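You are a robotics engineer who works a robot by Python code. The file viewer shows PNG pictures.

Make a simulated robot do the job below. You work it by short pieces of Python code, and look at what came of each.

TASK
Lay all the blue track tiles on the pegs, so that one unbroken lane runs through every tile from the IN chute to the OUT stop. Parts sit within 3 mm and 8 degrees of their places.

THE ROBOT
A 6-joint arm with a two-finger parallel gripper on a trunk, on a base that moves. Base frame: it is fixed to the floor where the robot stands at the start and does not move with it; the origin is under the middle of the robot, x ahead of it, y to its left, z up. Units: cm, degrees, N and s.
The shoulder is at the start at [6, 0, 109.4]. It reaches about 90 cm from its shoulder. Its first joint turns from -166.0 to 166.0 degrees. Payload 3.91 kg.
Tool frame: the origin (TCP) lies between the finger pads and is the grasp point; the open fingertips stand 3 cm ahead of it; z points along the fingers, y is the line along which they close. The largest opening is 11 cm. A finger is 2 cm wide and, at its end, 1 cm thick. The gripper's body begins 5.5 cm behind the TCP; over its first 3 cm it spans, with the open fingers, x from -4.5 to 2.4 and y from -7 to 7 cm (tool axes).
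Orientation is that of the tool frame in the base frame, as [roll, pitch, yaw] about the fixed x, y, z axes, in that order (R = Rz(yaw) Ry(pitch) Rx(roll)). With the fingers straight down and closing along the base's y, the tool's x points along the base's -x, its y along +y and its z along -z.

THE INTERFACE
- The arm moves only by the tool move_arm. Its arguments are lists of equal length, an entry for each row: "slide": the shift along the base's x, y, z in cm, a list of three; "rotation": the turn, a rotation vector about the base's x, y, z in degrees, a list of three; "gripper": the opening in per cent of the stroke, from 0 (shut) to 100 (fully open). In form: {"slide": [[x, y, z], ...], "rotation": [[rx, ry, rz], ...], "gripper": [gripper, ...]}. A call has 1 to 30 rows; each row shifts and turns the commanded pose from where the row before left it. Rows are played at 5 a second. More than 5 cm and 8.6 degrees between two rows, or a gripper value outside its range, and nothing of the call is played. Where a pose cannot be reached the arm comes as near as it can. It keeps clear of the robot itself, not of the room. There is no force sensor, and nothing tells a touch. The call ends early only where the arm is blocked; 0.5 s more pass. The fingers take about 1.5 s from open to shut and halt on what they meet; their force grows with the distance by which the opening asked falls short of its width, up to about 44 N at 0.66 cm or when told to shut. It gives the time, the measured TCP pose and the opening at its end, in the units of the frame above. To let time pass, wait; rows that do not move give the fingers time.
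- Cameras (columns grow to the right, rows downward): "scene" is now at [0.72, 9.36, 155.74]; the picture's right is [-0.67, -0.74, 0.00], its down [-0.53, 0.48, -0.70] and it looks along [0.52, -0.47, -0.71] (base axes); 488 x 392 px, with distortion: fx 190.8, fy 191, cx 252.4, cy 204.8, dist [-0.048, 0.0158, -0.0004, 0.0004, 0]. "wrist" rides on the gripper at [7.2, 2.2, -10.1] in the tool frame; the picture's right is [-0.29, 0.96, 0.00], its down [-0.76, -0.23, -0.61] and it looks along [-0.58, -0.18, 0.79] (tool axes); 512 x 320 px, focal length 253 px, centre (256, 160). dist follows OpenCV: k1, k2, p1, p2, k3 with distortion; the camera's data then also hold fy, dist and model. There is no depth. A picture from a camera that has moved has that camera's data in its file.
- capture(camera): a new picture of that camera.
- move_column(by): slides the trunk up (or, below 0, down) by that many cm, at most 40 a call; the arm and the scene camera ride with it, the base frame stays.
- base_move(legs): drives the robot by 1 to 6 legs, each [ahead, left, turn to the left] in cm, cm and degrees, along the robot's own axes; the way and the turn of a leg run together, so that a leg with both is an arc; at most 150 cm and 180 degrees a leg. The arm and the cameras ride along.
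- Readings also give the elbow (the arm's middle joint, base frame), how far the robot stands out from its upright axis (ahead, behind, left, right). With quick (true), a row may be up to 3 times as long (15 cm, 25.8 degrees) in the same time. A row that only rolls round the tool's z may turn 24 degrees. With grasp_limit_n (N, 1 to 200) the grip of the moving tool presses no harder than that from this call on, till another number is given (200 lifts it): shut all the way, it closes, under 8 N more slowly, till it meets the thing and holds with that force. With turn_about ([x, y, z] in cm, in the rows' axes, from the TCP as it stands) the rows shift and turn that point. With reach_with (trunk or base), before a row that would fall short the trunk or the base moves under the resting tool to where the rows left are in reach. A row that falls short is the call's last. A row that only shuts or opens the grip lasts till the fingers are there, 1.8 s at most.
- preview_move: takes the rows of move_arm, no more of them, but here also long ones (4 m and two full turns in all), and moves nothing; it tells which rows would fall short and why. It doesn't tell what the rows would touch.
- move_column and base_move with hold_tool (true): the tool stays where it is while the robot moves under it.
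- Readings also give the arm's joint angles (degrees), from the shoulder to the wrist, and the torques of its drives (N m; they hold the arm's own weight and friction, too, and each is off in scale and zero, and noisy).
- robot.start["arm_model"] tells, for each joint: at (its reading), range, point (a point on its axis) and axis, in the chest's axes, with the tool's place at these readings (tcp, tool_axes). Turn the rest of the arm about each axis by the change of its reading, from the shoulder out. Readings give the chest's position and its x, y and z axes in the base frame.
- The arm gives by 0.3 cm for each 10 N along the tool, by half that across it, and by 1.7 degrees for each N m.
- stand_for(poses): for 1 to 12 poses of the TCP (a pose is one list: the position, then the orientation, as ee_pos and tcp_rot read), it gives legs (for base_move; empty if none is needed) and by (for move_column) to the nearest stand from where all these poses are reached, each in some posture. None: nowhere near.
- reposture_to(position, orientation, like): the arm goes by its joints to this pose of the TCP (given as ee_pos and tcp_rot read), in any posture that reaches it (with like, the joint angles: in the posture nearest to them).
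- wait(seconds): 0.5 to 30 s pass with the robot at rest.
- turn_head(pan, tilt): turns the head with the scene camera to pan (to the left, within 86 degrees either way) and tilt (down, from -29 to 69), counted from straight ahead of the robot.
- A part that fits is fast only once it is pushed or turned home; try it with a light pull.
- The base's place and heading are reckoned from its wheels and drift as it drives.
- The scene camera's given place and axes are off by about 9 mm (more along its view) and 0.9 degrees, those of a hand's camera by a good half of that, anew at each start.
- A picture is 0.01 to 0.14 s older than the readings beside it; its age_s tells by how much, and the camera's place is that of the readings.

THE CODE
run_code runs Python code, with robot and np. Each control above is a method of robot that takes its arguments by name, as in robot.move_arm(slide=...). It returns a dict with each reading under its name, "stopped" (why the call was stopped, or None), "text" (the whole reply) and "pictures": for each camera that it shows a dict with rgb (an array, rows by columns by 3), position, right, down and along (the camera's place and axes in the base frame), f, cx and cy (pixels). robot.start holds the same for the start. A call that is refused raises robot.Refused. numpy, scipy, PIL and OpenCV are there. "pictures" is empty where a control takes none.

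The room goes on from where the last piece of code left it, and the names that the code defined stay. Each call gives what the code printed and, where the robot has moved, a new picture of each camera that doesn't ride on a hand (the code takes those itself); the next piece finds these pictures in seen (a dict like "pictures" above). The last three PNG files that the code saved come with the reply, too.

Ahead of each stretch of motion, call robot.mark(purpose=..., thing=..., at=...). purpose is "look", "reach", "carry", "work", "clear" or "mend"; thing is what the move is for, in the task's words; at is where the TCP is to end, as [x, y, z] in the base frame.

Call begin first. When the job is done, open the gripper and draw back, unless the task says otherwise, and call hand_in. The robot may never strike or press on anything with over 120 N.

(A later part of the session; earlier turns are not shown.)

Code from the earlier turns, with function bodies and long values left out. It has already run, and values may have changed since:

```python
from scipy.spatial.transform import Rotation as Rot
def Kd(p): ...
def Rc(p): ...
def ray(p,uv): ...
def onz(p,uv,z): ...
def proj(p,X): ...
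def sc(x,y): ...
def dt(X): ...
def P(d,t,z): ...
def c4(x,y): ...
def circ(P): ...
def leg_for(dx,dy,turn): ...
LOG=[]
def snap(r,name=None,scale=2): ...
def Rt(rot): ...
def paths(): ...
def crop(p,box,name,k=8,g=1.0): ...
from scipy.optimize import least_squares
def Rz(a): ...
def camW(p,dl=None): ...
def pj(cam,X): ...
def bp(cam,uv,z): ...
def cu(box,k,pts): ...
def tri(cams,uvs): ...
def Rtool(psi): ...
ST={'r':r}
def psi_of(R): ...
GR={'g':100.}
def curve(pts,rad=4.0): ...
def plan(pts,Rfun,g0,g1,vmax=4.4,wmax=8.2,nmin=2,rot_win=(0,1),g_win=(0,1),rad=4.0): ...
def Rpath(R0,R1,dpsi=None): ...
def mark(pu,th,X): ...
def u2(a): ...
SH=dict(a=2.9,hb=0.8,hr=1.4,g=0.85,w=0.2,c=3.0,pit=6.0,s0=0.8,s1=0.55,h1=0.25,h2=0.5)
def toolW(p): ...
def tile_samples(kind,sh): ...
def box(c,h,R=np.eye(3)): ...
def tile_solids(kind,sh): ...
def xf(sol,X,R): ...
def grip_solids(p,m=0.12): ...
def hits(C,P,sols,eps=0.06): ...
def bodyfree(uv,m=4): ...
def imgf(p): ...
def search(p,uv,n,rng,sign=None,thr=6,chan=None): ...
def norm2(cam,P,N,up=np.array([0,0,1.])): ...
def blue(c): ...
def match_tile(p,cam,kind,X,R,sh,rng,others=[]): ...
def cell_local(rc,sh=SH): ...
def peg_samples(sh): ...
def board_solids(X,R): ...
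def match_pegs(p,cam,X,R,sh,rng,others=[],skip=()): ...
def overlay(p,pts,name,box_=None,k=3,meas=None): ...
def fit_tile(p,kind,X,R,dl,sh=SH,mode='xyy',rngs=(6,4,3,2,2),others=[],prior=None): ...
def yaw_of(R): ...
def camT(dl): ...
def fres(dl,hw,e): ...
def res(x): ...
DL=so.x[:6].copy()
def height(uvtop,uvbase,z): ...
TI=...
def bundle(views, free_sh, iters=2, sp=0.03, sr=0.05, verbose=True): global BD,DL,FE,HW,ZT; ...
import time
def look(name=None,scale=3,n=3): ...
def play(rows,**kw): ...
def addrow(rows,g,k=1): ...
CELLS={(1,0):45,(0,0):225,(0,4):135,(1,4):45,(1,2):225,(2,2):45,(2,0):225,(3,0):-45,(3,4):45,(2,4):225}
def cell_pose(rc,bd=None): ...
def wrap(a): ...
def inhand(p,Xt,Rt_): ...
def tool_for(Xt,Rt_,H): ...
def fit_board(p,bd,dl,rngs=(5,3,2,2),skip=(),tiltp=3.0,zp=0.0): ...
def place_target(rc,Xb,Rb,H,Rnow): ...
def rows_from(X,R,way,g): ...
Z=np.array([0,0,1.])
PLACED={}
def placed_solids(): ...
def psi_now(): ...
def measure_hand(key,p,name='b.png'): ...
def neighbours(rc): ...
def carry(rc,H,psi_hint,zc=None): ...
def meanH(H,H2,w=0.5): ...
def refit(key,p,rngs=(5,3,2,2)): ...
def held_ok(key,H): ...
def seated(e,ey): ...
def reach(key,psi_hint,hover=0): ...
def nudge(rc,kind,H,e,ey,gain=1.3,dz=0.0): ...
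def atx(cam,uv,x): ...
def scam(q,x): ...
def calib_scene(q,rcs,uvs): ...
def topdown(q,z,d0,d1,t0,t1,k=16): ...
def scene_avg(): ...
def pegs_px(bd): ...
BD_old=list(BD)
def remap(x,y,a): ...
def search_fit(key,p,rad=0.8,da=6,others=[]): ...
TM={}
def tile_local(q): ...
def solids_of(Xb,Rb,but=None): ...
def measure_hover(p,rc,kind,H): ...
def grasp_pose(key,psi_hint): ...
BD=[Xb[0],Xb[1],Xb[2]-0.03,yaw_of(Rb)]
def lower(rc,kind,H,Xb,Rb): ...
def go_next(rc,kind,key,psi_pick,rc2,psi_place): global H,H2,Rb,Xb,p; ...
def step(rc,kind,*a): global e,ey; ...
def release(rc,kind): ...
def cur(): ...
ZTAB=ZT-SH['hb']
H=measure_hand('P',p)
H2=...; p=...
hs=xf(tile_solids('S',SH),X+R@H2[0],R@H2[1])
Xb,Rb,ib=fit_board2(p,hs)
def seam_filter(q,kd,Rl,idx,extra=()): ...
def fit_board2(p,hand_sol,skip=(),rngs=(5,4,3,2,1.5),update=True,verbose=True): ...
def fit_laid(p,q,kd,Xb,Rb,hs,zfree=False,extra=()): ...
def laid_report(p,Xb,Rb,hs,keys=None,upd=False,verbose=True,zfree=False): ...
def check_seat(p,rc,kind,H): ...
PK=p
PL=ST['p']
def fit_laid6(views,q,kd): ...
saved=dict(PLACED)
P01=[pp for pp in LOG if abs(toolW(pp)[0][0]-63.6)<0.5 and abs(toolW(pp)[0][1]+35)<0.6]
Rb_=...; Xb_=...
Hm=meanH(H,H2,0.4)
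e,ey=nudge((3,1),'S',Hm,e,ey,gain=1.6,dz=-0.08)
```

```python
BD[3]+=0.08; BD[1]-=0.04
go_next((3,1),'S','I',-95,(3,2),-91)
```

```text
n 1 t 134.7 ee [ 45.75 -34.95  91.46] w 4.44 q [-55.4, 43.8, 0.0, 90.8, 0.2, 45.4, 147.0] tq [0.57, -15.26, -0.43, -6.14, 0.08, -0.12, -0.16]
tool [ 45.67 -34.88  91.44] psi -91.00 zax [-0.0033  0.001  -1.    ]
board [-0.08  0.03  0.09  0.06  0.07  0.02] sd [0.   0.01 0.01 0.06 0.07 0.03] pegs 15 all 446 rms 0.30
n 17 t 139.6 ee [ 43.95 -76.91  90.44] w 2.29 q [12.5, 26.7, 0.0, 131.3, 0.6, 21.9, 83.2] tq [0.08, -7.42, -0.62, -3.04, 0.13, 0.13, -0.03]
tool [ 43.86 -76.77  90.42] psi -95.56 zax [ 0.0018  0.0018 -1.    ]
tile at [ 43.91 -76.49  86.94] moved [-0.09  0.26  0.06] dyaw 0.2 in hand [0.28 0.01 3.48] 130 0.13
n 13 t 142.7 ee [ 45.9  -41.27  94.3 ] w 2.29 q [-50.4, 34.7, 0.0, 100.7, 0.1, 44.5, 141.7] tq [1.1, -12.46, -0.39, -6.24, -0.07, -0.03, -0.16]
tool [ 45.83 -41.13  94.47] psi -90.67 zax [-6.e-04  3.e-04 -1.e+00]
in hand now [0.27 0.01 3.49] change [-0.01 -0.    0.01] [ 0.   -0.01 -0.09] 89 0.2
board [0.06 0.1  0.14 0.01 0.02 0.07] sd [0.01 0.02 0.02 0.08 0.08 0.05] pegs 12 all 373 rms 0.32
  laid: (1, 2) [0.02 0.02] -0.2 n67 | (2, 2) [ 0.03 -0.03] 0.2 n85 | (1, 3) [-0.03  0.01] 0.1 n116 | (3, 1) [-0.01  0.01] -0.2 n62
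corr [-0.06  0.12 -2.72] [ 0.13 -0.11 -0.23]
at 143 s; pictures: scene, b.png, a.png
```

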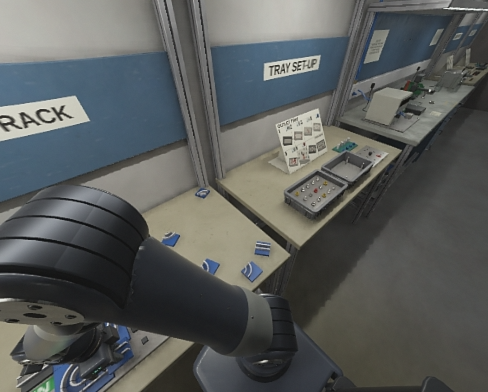

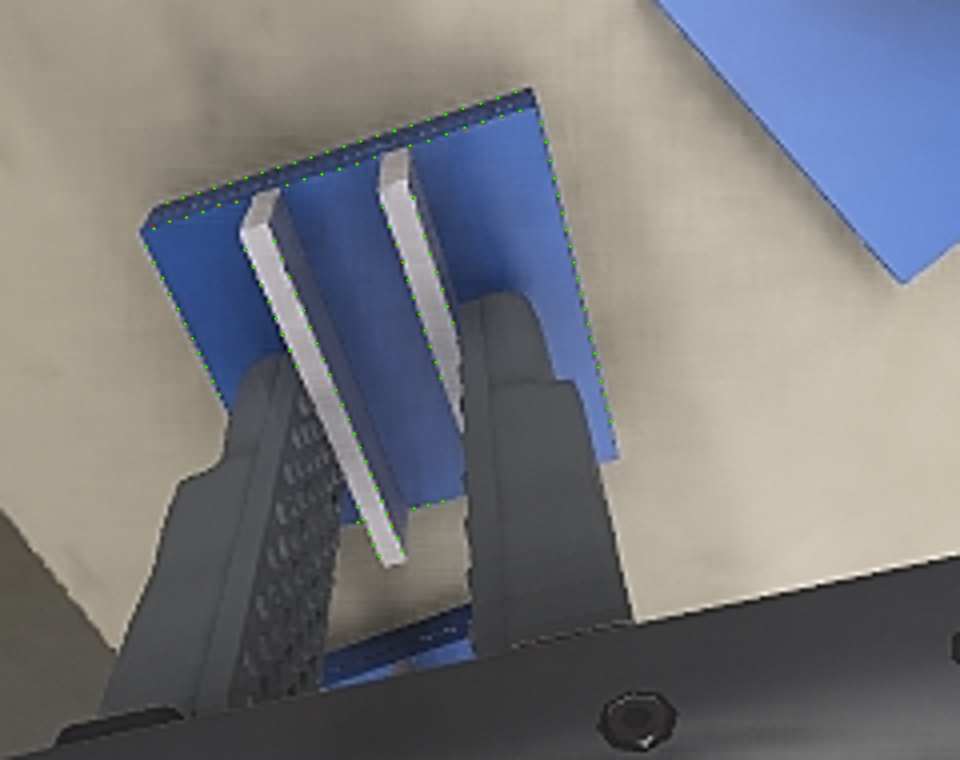

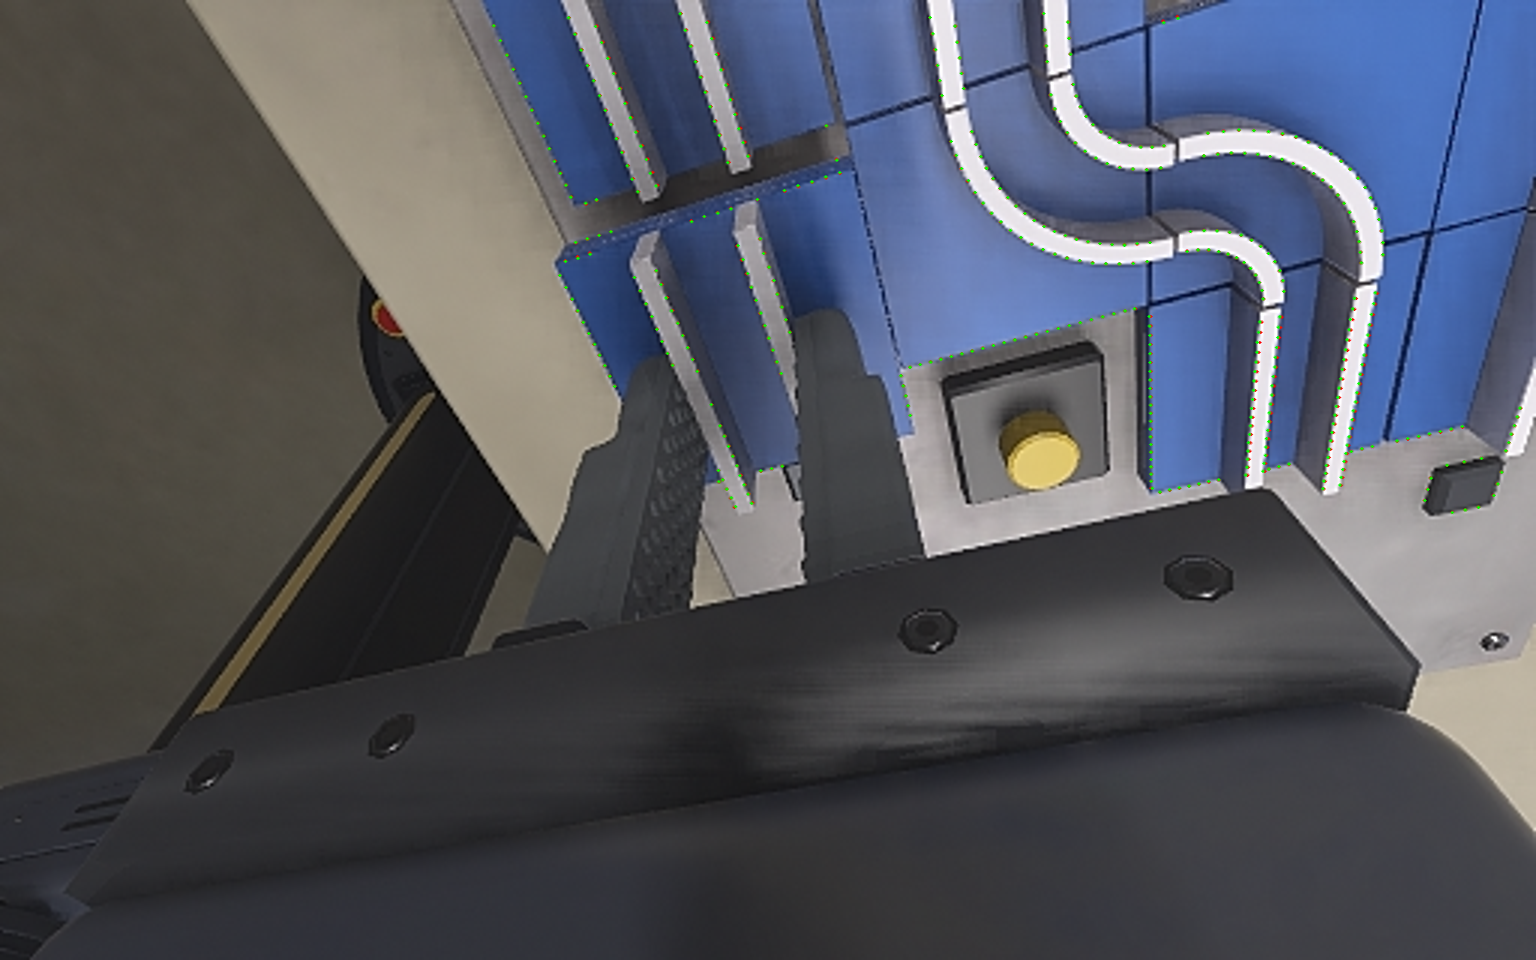

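```python
def global_map(next_rc=None,next_kind=None,iters=2):
    order=list(PLACED.items())+([(next_rc,next_kind)] if next_rc else []); full=dict(PLACED); ng=0; views=[]
    for pp in LOG:
        X,R=toolW(pp); bd=BD_old if pp['base'][1]>-40 else BD
        loc=Rz(bd[3]).T@(X-bd[:3]); over=abs(loc[0])<14 and abs(loc[1])<18
        held=pp['width']<3.2 or pp.get('held',False)
        if not over:
            if held and X[2]<92: ng+=1
            continue
        if ng==0 or pp.get('tilted'): continue
        k=ng-1 if held else ng
        views.append(dict(p=pp,bd=bd,pl=dict(order[:k]),held=order[k] if held else None,x=pp.get('gx',np.zeros(6))))
    keys=list(full); off={q:np.r_[(tile_local(q)[0]-cell_local(q))[:2],(yaw_of(tile_local(q)[1])+45)%90-45] for q in keys}
    PP=peg_samples(SH)[0]; SM={k:tile_samples(k,SH)[0] for k in 'CS'}
    def bpose(v,x):
        X0=np.array(v['bd'][:3]); piv=toolW(v['p'])[0].copy(); piv[2]=X0[2]; dR=Rot.from_rotvec(np.radians(x[3:])).as_matrix()
        return piv+dR@(X0-piv)+x[:3],dR@Rz(v['bd'][3])
    def tl(q,o): return cell_local(q)+[o[0],o[1],SH['hb']],Rz((CELLS[q]-45 if q in CELLS else 90)+o[2])
    try:
      for it,rng in enumerate([4,2.5,1.5][3-iters:]):
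        obs=[]
        for iv,v in enumerate(views):
            pp=v['p']; cam=v['cam']=camW(pp,DL); Xb,Rb=bpose(v,v['x']); PLACED.clear(); PLACED.update(v['pl']); hs=[]; ex=()
            if v['held']:
                q,kd=v['held']; a,b=tl(q,np.zeros(3)); c=Xb+Rb@a; c[2]=toolW(pp)[0][2]-3.3; ex=(q,)
                hs=xf(tile_solids(kd,dict(SH,a=3.35,w=0.55,hb=1.2,hr=1.6)),c,Rb@b)
            i,m,n=match_pegs(pp,cam,Xb,Rb,SH,rng,hs+solids_of(Xb,Rb),tuple(PLACED)+ex); obs.append((iv,None,PP[i],m,n))
            for q,kd in v['pl'].items():
                a,b=tl(q,off[q])
                if not bodyfree(pj(cam,Xb+Rb@a),-80)[0]: continue
                i,m,n=match_tile(pp,cam,kd,Xb+Rb@a,Rb@b,SH,rng,hs+board_solids(Xb,Rb)+solids_of(Xb,Rb,q)); f=seam_filter(q,kd,b,i,ex)
                if f.sum()>5: obs.append((iv,q,SM[kd][i[f]],m[f],n[f]))
        nv=len(views); N=6*nv+3*len(keys)
        for gn in range(5):
            A=np.zeros((N,N)); g=np.zeros(N); tot=[]
            for iv,q,P,m,n in obs:
                if len(P)==0: continue
                v=views[iv]; z=np.r_[v['x'],off[q]] if q else v['x'].copy()
                def f(z):
                    Xb,Rb=bpose(v,z[:6]); Q=P
                    if q: a,b=tl(q,z[6:]); Q=P@b.T+a
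                    return ((pj(v['cam'],Q@Rb.T+Xb)-m)*n).sum(1)
                r0=f(z); J=np.array([(f(z+1e-4*e_)-r0)/1e-4 for e_ in np.eye(len(z))]).T; w=1/(1+(r0/0.3)**2)*(1.0 if q is None else 0.5)
                ix=list(range(6*iv,6*iv+6))+([6*nv+3*keys.index(q)+j for j in range(3)] if q else [])
                A[np.ix_(ix,ix)]+=J.T@(J*w[:,None]); g[ix]+=J.T@(w*r0); tot.append(r0)
            pr=np.r_[np.tile([1,1,1,3,3,1],nv),np.tile([6,6,.6],len(keys))]**2.; x=np.r_[np.concatenate([v['x'] for v in views]),np.concatenate([off[q] for q in keys])]
            x=x-np.linalg.solve(A+np.diag(pr),g+pr*x)
            for iv,v in enumerate(views): v['x']=x[6*iv:6*iv+6]; v['p']['gx']=v['x']
            for j,q in enumerate(keys): off[q]=x[6*nv+3*j:6*nv+3*j+3]
    finally:
        PLACED.clear(); PLACED.update(full)
    for q in keys: TM[q]=[[*off[q],5.0]]
    print('views',nv,'rms %.2f'%np.sqrt(np.mean(np.concatenate(tot)**2)),{q:off[q].round(2).tolist() for q in keys})
    print('mean board offset at this stand',np.mean([v['x'] for v in views if v['bd'] is BD],0).round(2),'last',views[-1]['x'].round(2))
t0=time.time(); global_map((3,2),'S',3); print(time.time()-t0)
H2,Xb,Rb=measure_hover(p,(3,2),'S',H)
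```

```text
views 33 rms 0.13 {(2, 0): [-0.03, -0.03, 0.07], (1, 0): [-0.05, 0.02, 0.43], (0, 0): [0.03, -0.03, -0.08], (2, 1): [0.03, -0.04, -0.08], (3, 0): [-0.03, 0.04, -0.46], (1, 2): [0.02, 0.04, 0.06], (0, 1): [0.02, 0.0, 0.24], (0, 2): [-0.02, -0.0, 0.0], (0, 3): [0.0, 0.02, 0.12], (2, 2): [0.03, -0.02, 0.1], (1, 3): [-0.03, 0.01, -0.01], (3, 1): [-0.03, 0.04, -0.11]}
mean board offset at this stand [ 0.    0.   -0.02 -0.04 -0.02  0.02] last [ 0.07  0.06  0.09 -0.06 -0.03  0.14]
18.143536806106567
in hand now [0.27 0.01 3.49] change [-0.01 -0.    0.01] [ 0.   -0.01 -0.09] 89 0.2
board [ 0.07  0.06  0.09 -0.07 -0.02  0.14] sd [0.   0.01 0.01 0.08 0.07 0.04] pegs 12 all 372 rms 0.11
  laid: (1, 2) [0.03 0.02] -0.2 n67 | (2, 2) [ 0.03 -0.03] 0.1 n85 | (1, 3) [-0.03  0.01] 0.0 n116 | (3, 1) [-0.03  0.03] -0.2 n63
corr [-0.05  0.09 -2.77] [ 0.04 -0.15 -0.16]
at 143 s; pictures: a.png
```

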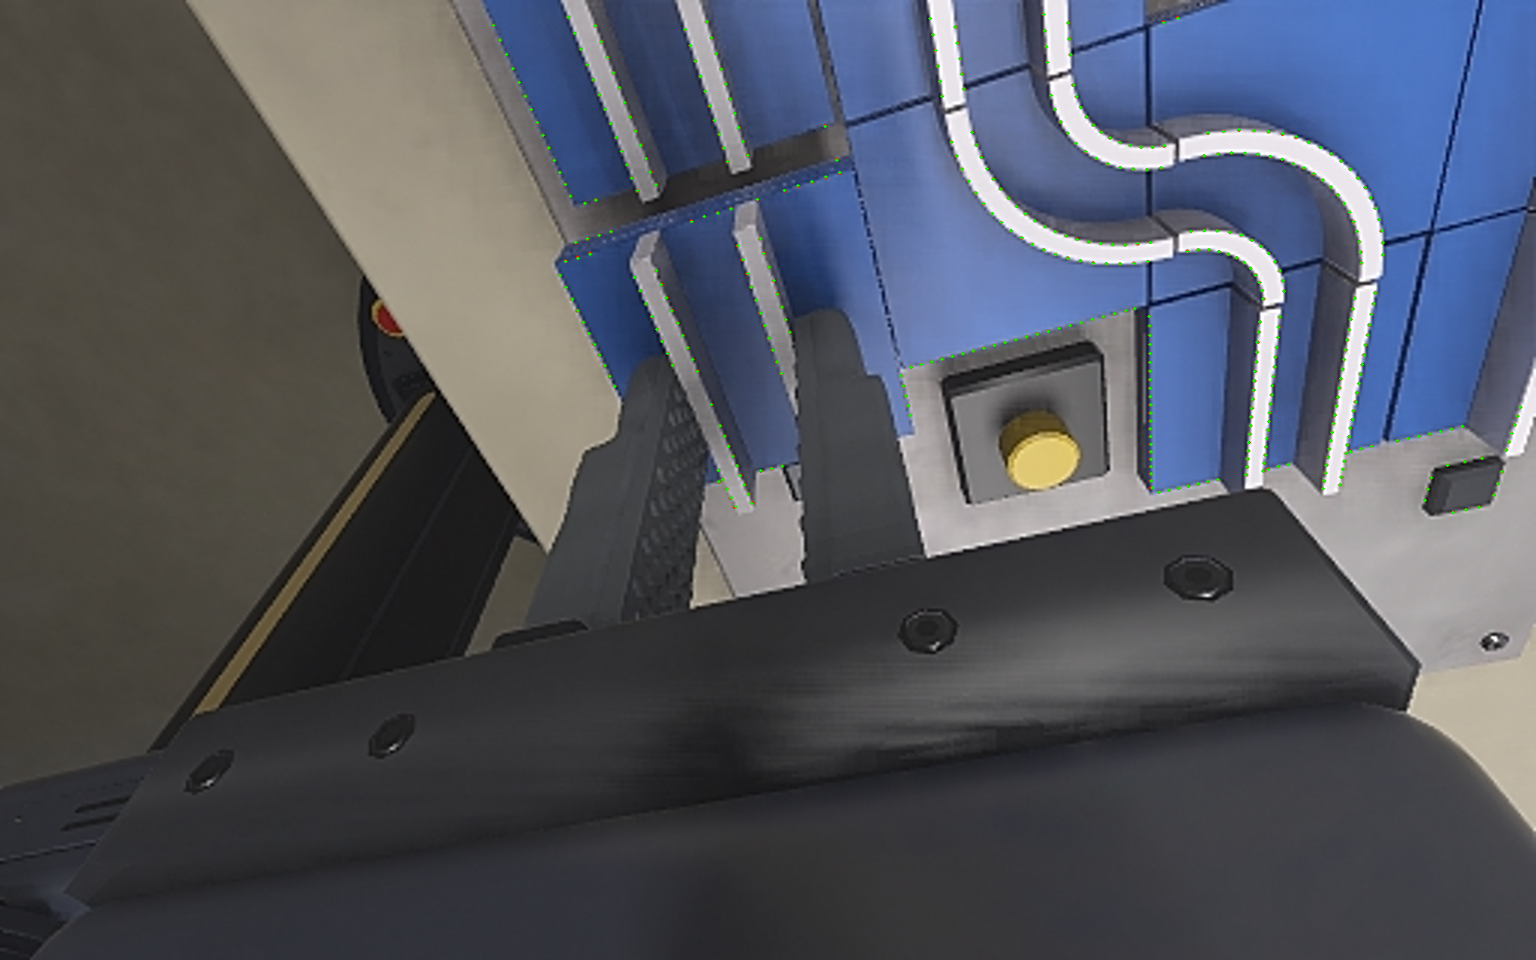

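```python
for k in 'GJK': TI[k][1]-=0.09; TI[k][2]+=0.22
step((3,2),'S','K',-144,(3,3),-91)
```

```text
n 6 t 144.2 ee [ 45.68 -41.19  91.63] w 2.29 q [-50.5, 38.2, 0.0, 101.7, 0.2, 39.6, 141.8] tq [1.48, -11.2, -0.46, -2.89, -0.27, 0.63, -0.14]
tool [ 45.74 -41.17  91.56] psi -90.75 zax [ 0.0038  0.0074 -1.    ]
board [ 0.07  0.02 -0.04 -0.01 -0.04  0.06] sd [0.   0.01 0.01 0.07 0.07 0.05] pegs 3 all 347 rms 0.12
shift in grip [-0.    0.01  0.   -0.07] 66 rms 0.17 | seat err [-0.04 -0.05  0.  ] yaw 0.04
n 1 t 145.0 ee [ 45.76 -41.25  91.58] w 4.44 q [-50.4, 38.3, 0.0, 101.7, 0.2, 39.5, 141.7] tq [0.25, -13.14, -0.37, -5.97, -0.09, 0.09, -0.04]
tool [ 45.66 -41.13  91.51] psi -90.67 zax [ 0.0017  0.0067 -1.    ]
board [-0.03  0.15  0.   -0.02  0.04  0.14] sd [0.   0.01 0.01 0.06 0.06 0.04] pegs 12 all 456 rms 0.28
n 20 t 150.9 ee [ 44.73 -95.86  90.23] w 2.24 q [45.1, 34.9, 0.0, 113.2, -0.4, 31.8, 100.2] tq [0.47, -11.11, -0.64, -4.69, 0.0, -0.05, -0.12]
tool [ 44.71 -95.77  90.2 ] psi -144.30 zax [-0.0034 -0.0045 -1.    ]
tile at [ 44.73 -95.78  86.89] moved [0.02 0.1  0.01] dyaw -0.3 in hand [0.02 0.01 3.31] 120 0.11
n 16 t 155.2 ee [ 45.81 -46.95  94.36] w 2.24 q [-44.7, 30.3, 0.0, 108.9, -0.2, 41.0, 136.2] tq [0.9, -11.56, -0.19, -5.67, 0.03, -0.05, -0.1]
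tool [ 45.65 -46.92  94.34] psi -90.73 zax [ 5.e-04 -5.e-03 -1.e+00]
in hand now [0.01 0.01 3.33] change [-0.01 -0.    0.02] [-0.05 -0.1  -0.12] 104 0.2
board [-0.08  0.05  0.04 -0.02 -0.02  0.07] sd [0.01 0.01 0.02 0.07 0.07 0.05] pegs 31 all 253 rms 0.20
  laid: (1, 3) [-0.03  0.01] -0.1 n120 | (3, 2) [-0.01 -0.03] -0.0 n76
corr [-0.08  0.15 -2.87] [ 0.06 -0.03  0.01]
at 155 s; pictures: scene, c.png, b.png, a.png
```

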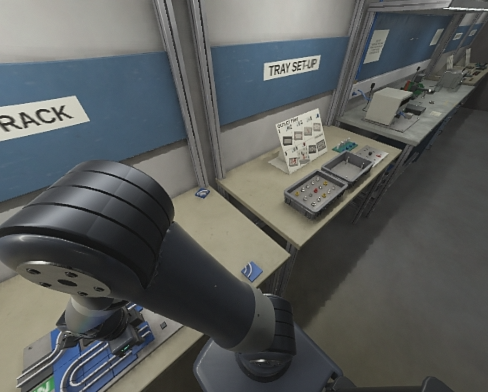

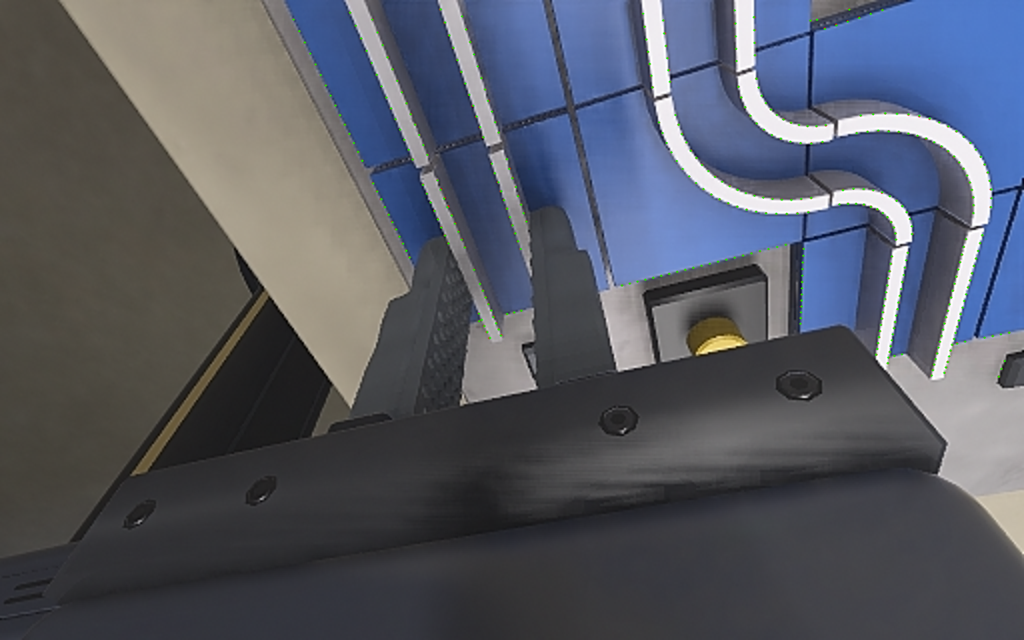

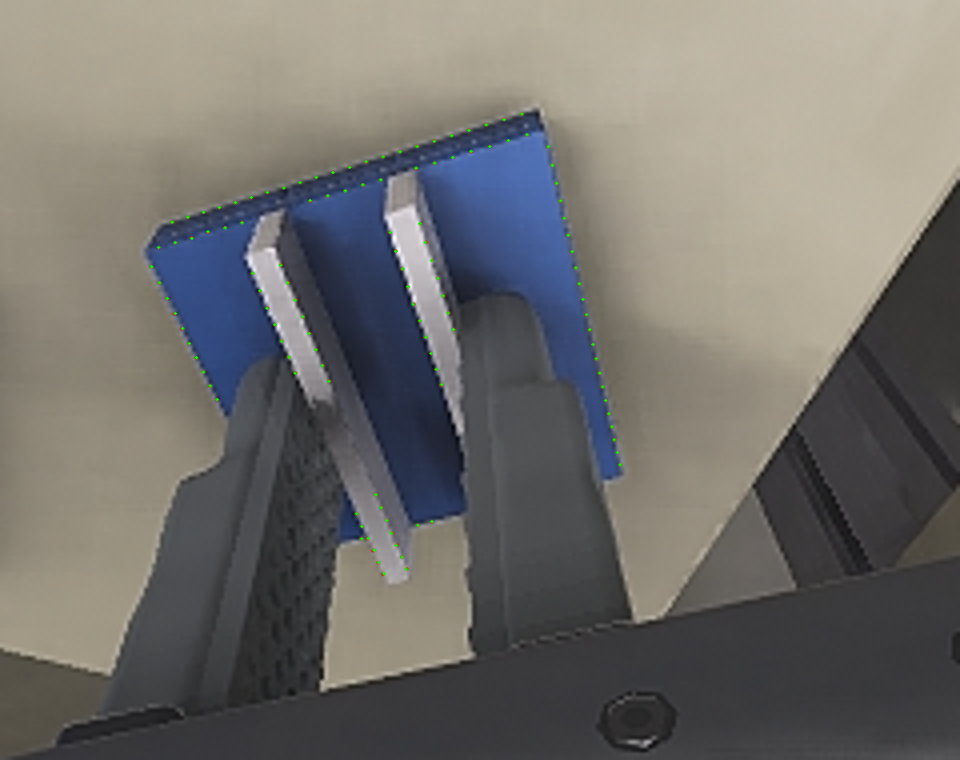

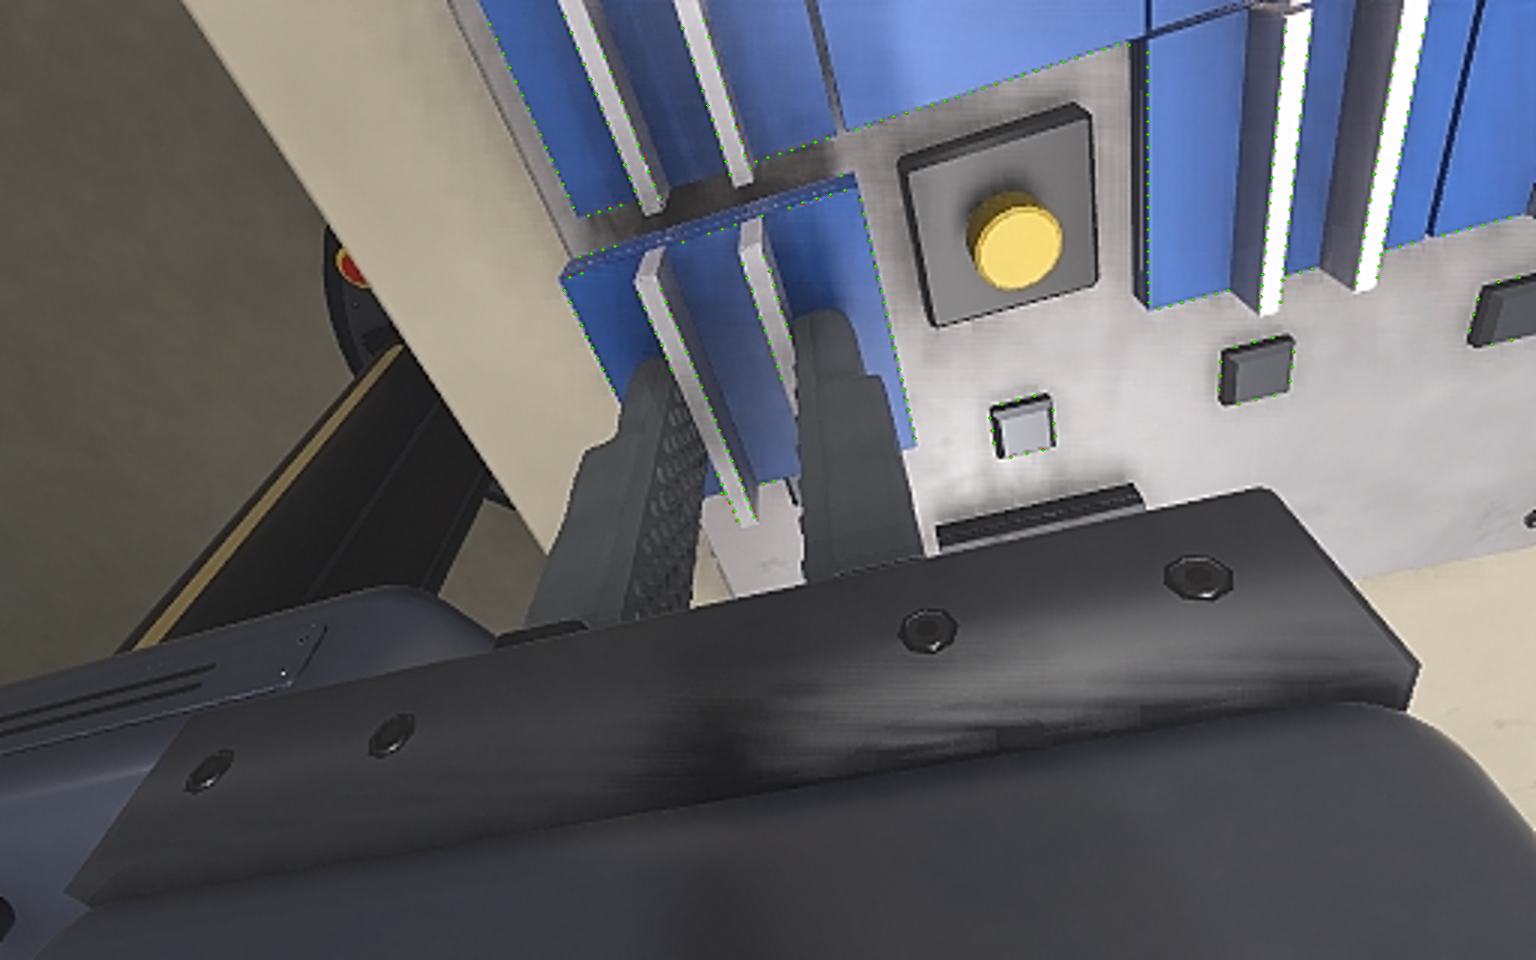

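```python
e,ey=lower((3,3),'S',meanH(H,H2,0.4),Xb,Rb)
if seated(e,ey): release((3,3),'S')
TH=np.radians(32)
def u_pose():
    v=TI['U']; u=u2(v[3]); zt=-(np.sin(TH)*u+np.cos(TH)*Z); xt=np.cos(TH)*u-np.sin(TH)*Z
    R=np.c_[xt,np.cross(zt,xt),zt]
    tip=np.array([v[1],v[2],86.93-SH['hb']+0.22+np.sin(TH)])+0.2*u
    return tip-3*zt,R
GU,RU=u_pose(); print(GU.round(2),psi_of(RU))
cor=np.array([[x,y,z] for x in (-4.5,2.4) for y in (-7,7) for z in (-5.5,-8.5)])@RU.T+GU; print('body corners',cor.round(1).tolist())
X,R=cur(); pre=GU-6.5*RU[:,2]
rowsU=plan([X,[X[0],X[1],98],GU-12*RU[:,2]+[-3,0,0],pre],Rpath(R,RU,psi_of(RU)-psi_now()),GR['g'],66,rot_win=(0.1,0.85),g_win=(0.15,0.7),rad=4)
print(len(rowsU['slide']),robot.preview_move(**rowsU)['text'])
Hp=(RU.T@(np.array([TI['U'][1],TI['U'][2],86.93])-GU),RU.T@Rz(TI['U'][3]))
Xg,Rg=place_target((0,4),np.array(BD[:3]),Rz(BD[3]),Hp,RU); print(Xg,psi_of(Rg))
print(robot.preview_move(**rows_from(X,R,[(X+Z*7,R),(pre,RU),(GU,RU),(GU-8*RU[:,2],RU),(Xg+Z*6,Rg),(Xg,Rg)],66))['text'])
q=scene_avg(); crop(q,(30,270,190,392),'b.png',8,0.55)
```

```text
n 6 t 156.7 ee [ 45.7  -46.71  91.56] w 2.24 q [-45.1, 34.6, 0.0, 109.4, -0.4, 36.2, 136.8] tq [-0.13, -12.06, -0.55, -5.43, 0.13, -0.17, -0.02]
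tool [ 45.54 -46.78  91.59] psi -90.73 zax [ 5.0e-04 -7.8e-03 -1.0e+00]
board [-0.08  0.01  0.1  -0.05 -0.03  0.06] sd [0.   0.01 0.01 0.08 0.08 0.04] pegs 21 all 222 rms 0.13
shift in grip [ 0.    0.    0.   -0.02] 87 rms 0.15 | seat err [-0.03  0.04  0.06] yaw -0.10
n 1 t 157.5 ee [ 45.68 -46.7   91.56] w 4.43 q [-45.2, 34.6, 0.0, 109.3, -0.5, 36.2, 136.9] tq [0.65, -11.67, -0.51, -4.81, 0.01, 0.02, -0.17]
tool [ 45.51 -46.76  91.58] psi -90.72 zax [ 3.0e-04 -8.9e-03 -1.0e+00]
board [-0.09  0.01  0.1  -0.04 -0.03  0.04] sd [0.   0.01 0.01 0.07 0.07 0.04] pegs 24 all 341 rms 0.21
[ 91.38 -94.85  89.25] -65.10452010535246
body corners [[85.4, -98.6, 96.3], [84.7, -97.2, 98.8], [98.1, -92.7, 96.3], [97.4, -91.3, 98.8], [82.9, -93.3, 92.6], [82.3, -91.9, 95.2], [95.6, -87.4, 92.6], [95.0, -86.0, 95.2]]
19 every row is in reach
[ 63.61707259 -51.24165511  90.43742558] -90.65377672274684
every row is in reach
at 158 s; pictures: scene, a.png, b.png
```

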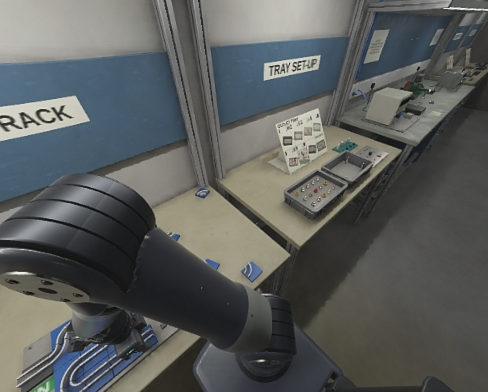

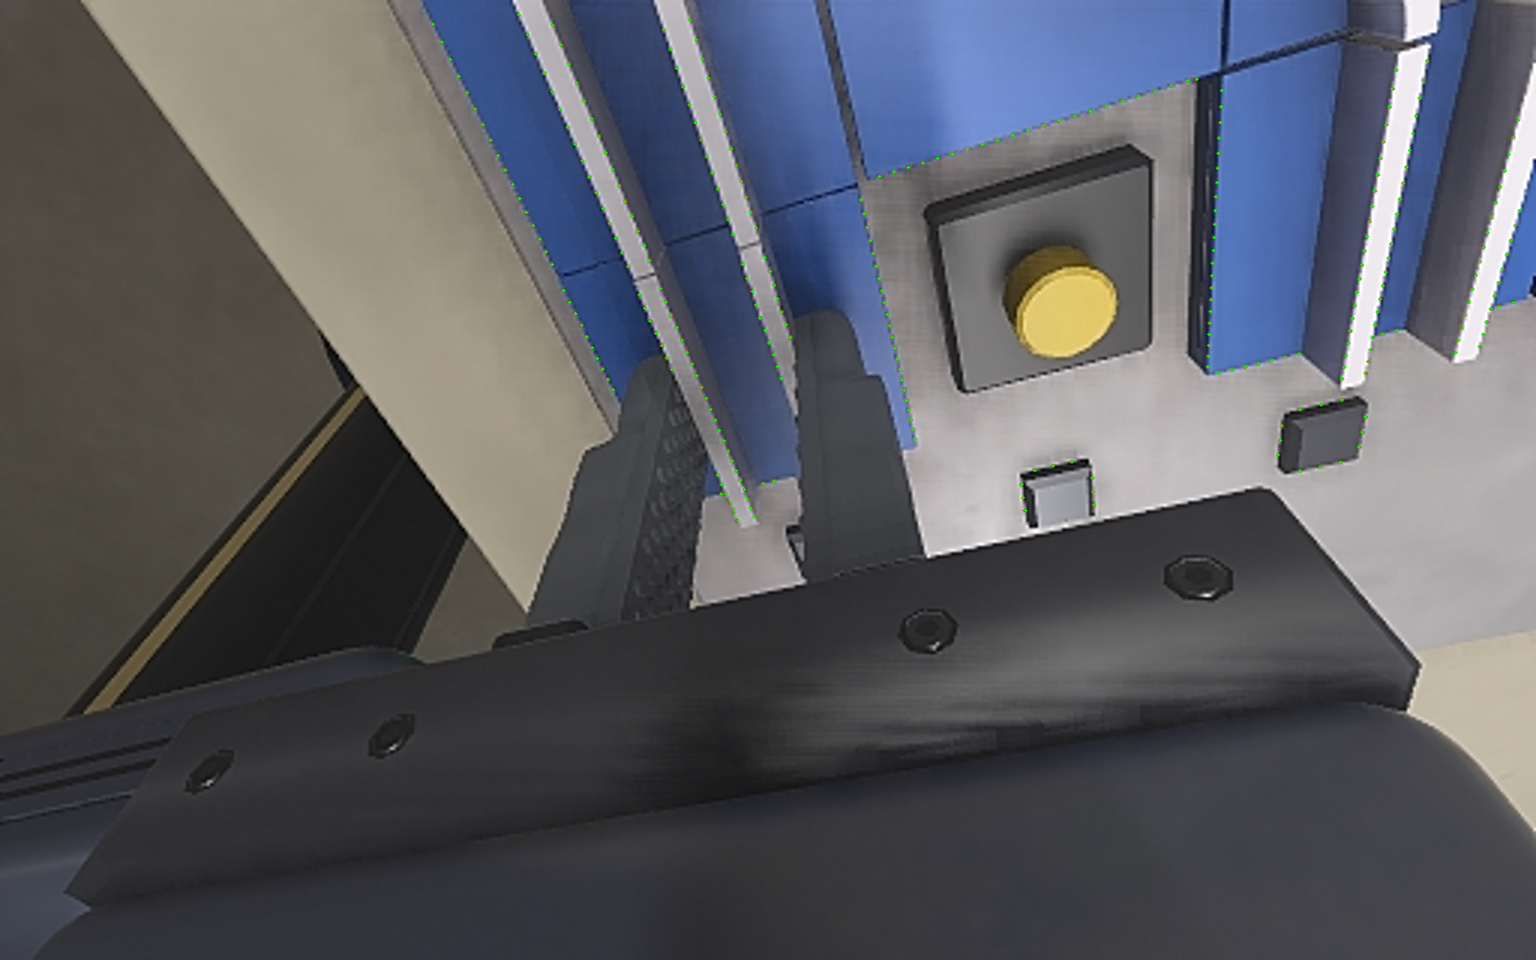

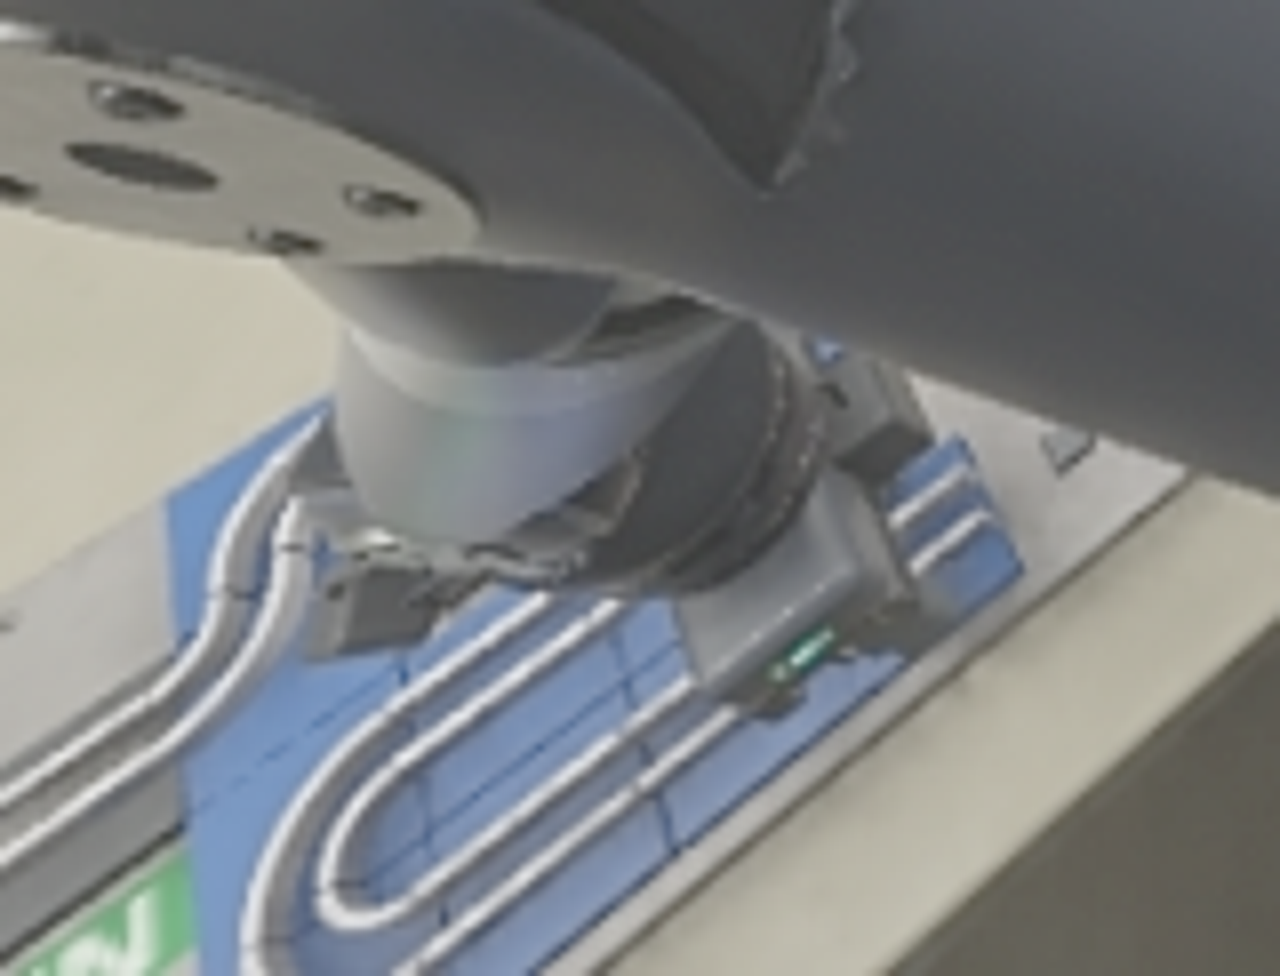

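```python
mark('reach','blue track tile in the corner',GU)
play(rowsU); PU=p=look('a.png')
b=search_fit('U',p,0.4,3)
o=fit_tile(p,'C',b[0],b[1],DL,mode='xyzy',rngs=(2,2)); print(o[0].round(2),yaw_of(o[1]),o[2]['n'],o[2]['rms'])
X,R=cur(); print('pre',pre.round(2),Rot.from_matrix(R@RU.T).as_rotvec(degrees=True).round(2))
overlay(p,o[2]['uv'],'b.png',(130,20,400,220),5,o[2]['m'])
```

```text
n 19 t 162.3 ee [ 90.02 -91.67  94.71] w 7.28 q [9.3, 71.1, 0.0, 33.9, -30.2, 59.8, 68.2] tq [0.38, -22.42, -0.61, -10.44, -0.58, -0.17, -0.04]
tool [ 89.88 -91.62  94.7 ] psi -64.76 zax [ 0.2243 -0.4732 -0.8519]
U [ 92.06 -96.38  86.88] 115.0 was [ 92.1 -96.5 114.9] 137 0.08
[ 92.06 -96.38  86.88] 115.00091391856495 137 0.084296918916506
pre [ 89.93 -91.72  94.76] [0.4  0.13 0.38]
at 162 s; pictures: scene, a.png, b.png
```

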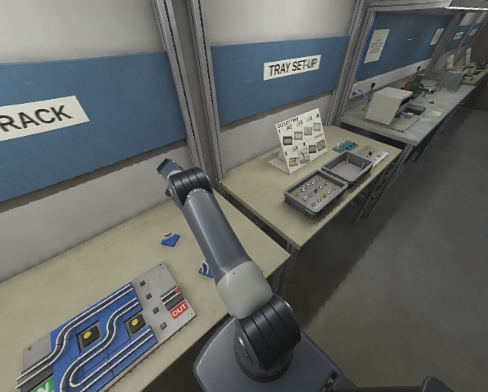

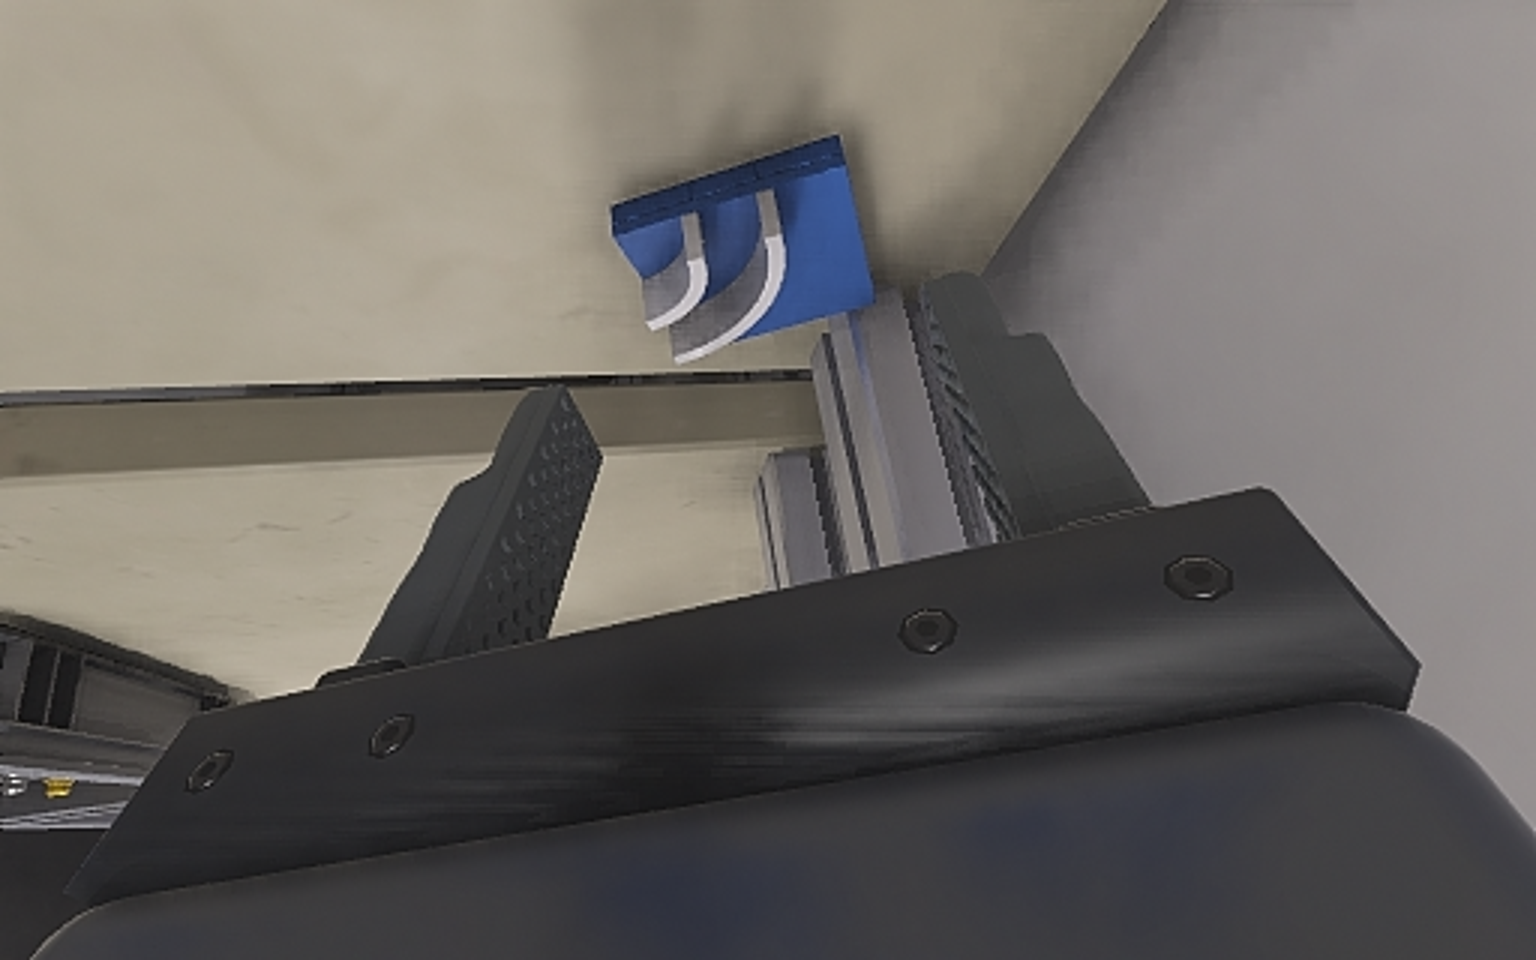

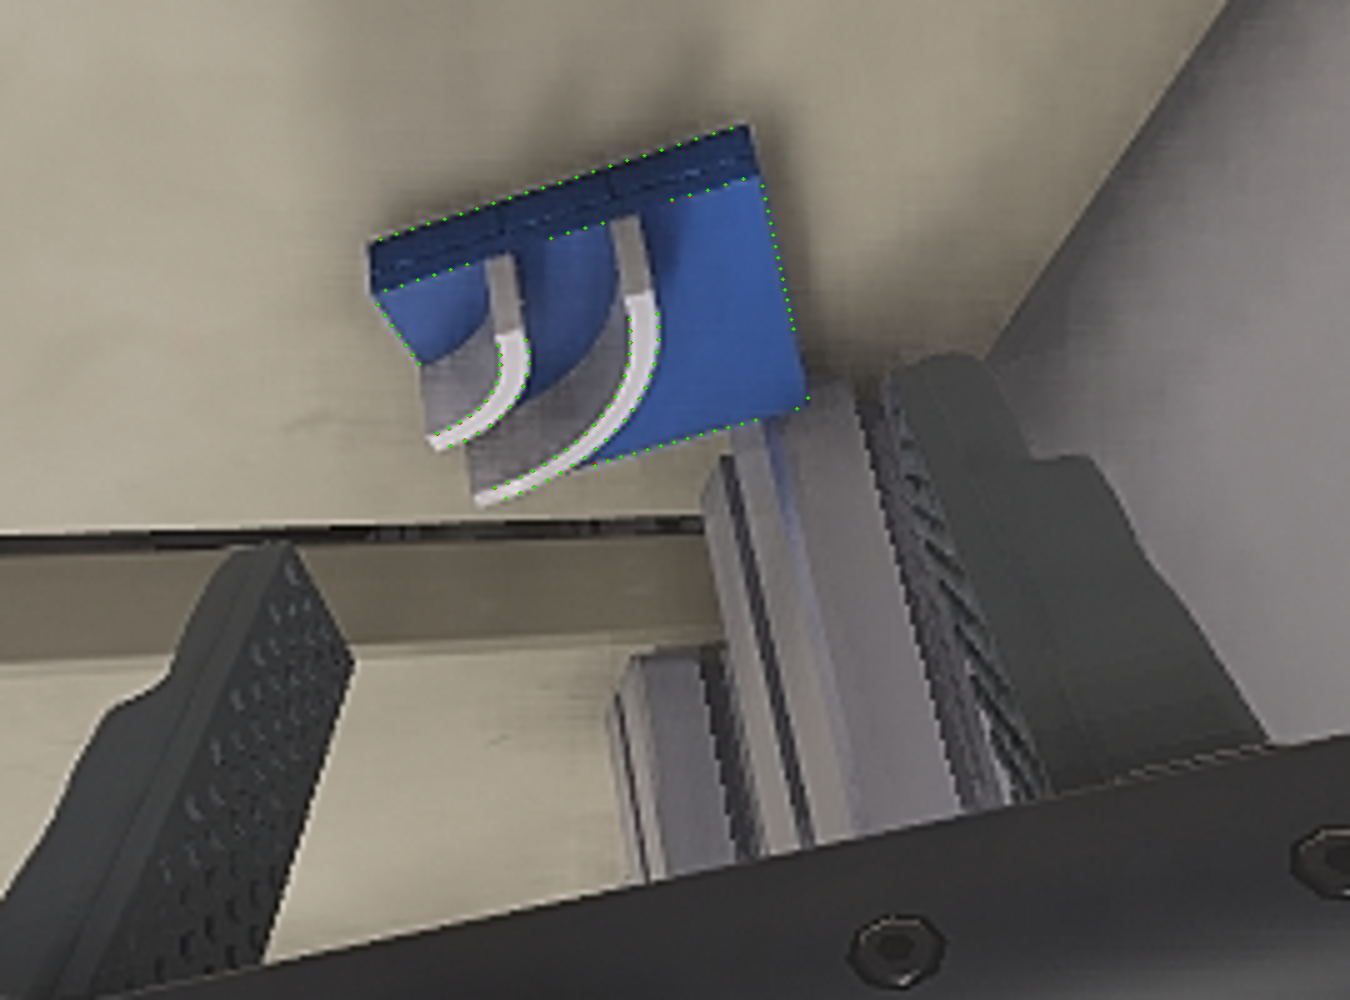

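```python
TI['U'][1:]=[o[0][0],o[0][1],yaw_of(o[1])]
GU,RU=u_pose(); GU[2]-=0.04
print('wall',bp(camW(PU,DL),cu((0,0),3,[(1166,0),(990,262)]),ZTAB).round(1).tolist())
X,R=cur(); mark('reach','blue track tile in the corner',GU)
rows=plan([X,GU],Rpath(R,RU),66,66,vmax=2.0,rot_win=(0,0.5)); addrow(rows,66); addrow(rows,0)
play(rows); p=look('a.png'); p['held']=True; p['tilted']=True
H=measure_hand('U',p,None)
X,R=toolW(p)
Xc,Rc_,inf=fit_tile(p,'C',X+R@H[0],R@H[1],DL,mode='all',rngs=(3,2,1.5),prior=[0,0,1,.2,.2,0]); print(Xc.round(2),Rot.from_matrix(Rc_).as_euler('ZYX',degrees=True).round(2),inf['n'],inf['rms'])
overlay(p,inf['uv'],'b.png',(130,20,400,220),5,inf['m'])
```

```text
wall [[99.7, -88.7, 85.9], [99.7, -97.1, 85.9]]
n 8 t 164.8 ee [ 91.4  -94.77  89.17] w 5.85 q [11.6, 80.5, 0.0, 24.6, -30.1, 58.7, 66.4] tq [1.31, -23.48, -0.54, -10.88, -0.67, -0.75, -0.14]
tool [ 91.2  -94.73  89.17] psi -65.10 zax [ 0.2217 -0.4788 -0.8495]
tile at [ 91.97 -96.36  87.  ] moved [-0.09  0.02  0.11] dyaw 0.2 in hand [-0.38  0.02  2.8 ] 101 0.15
[ 91.98 -96.36  86.99] [ 1.1533e+02  1.0000e-01 -9.0000e-02] 101 0.14117124188328845
at 165 s; pictures: scene, a.png, b.png
```

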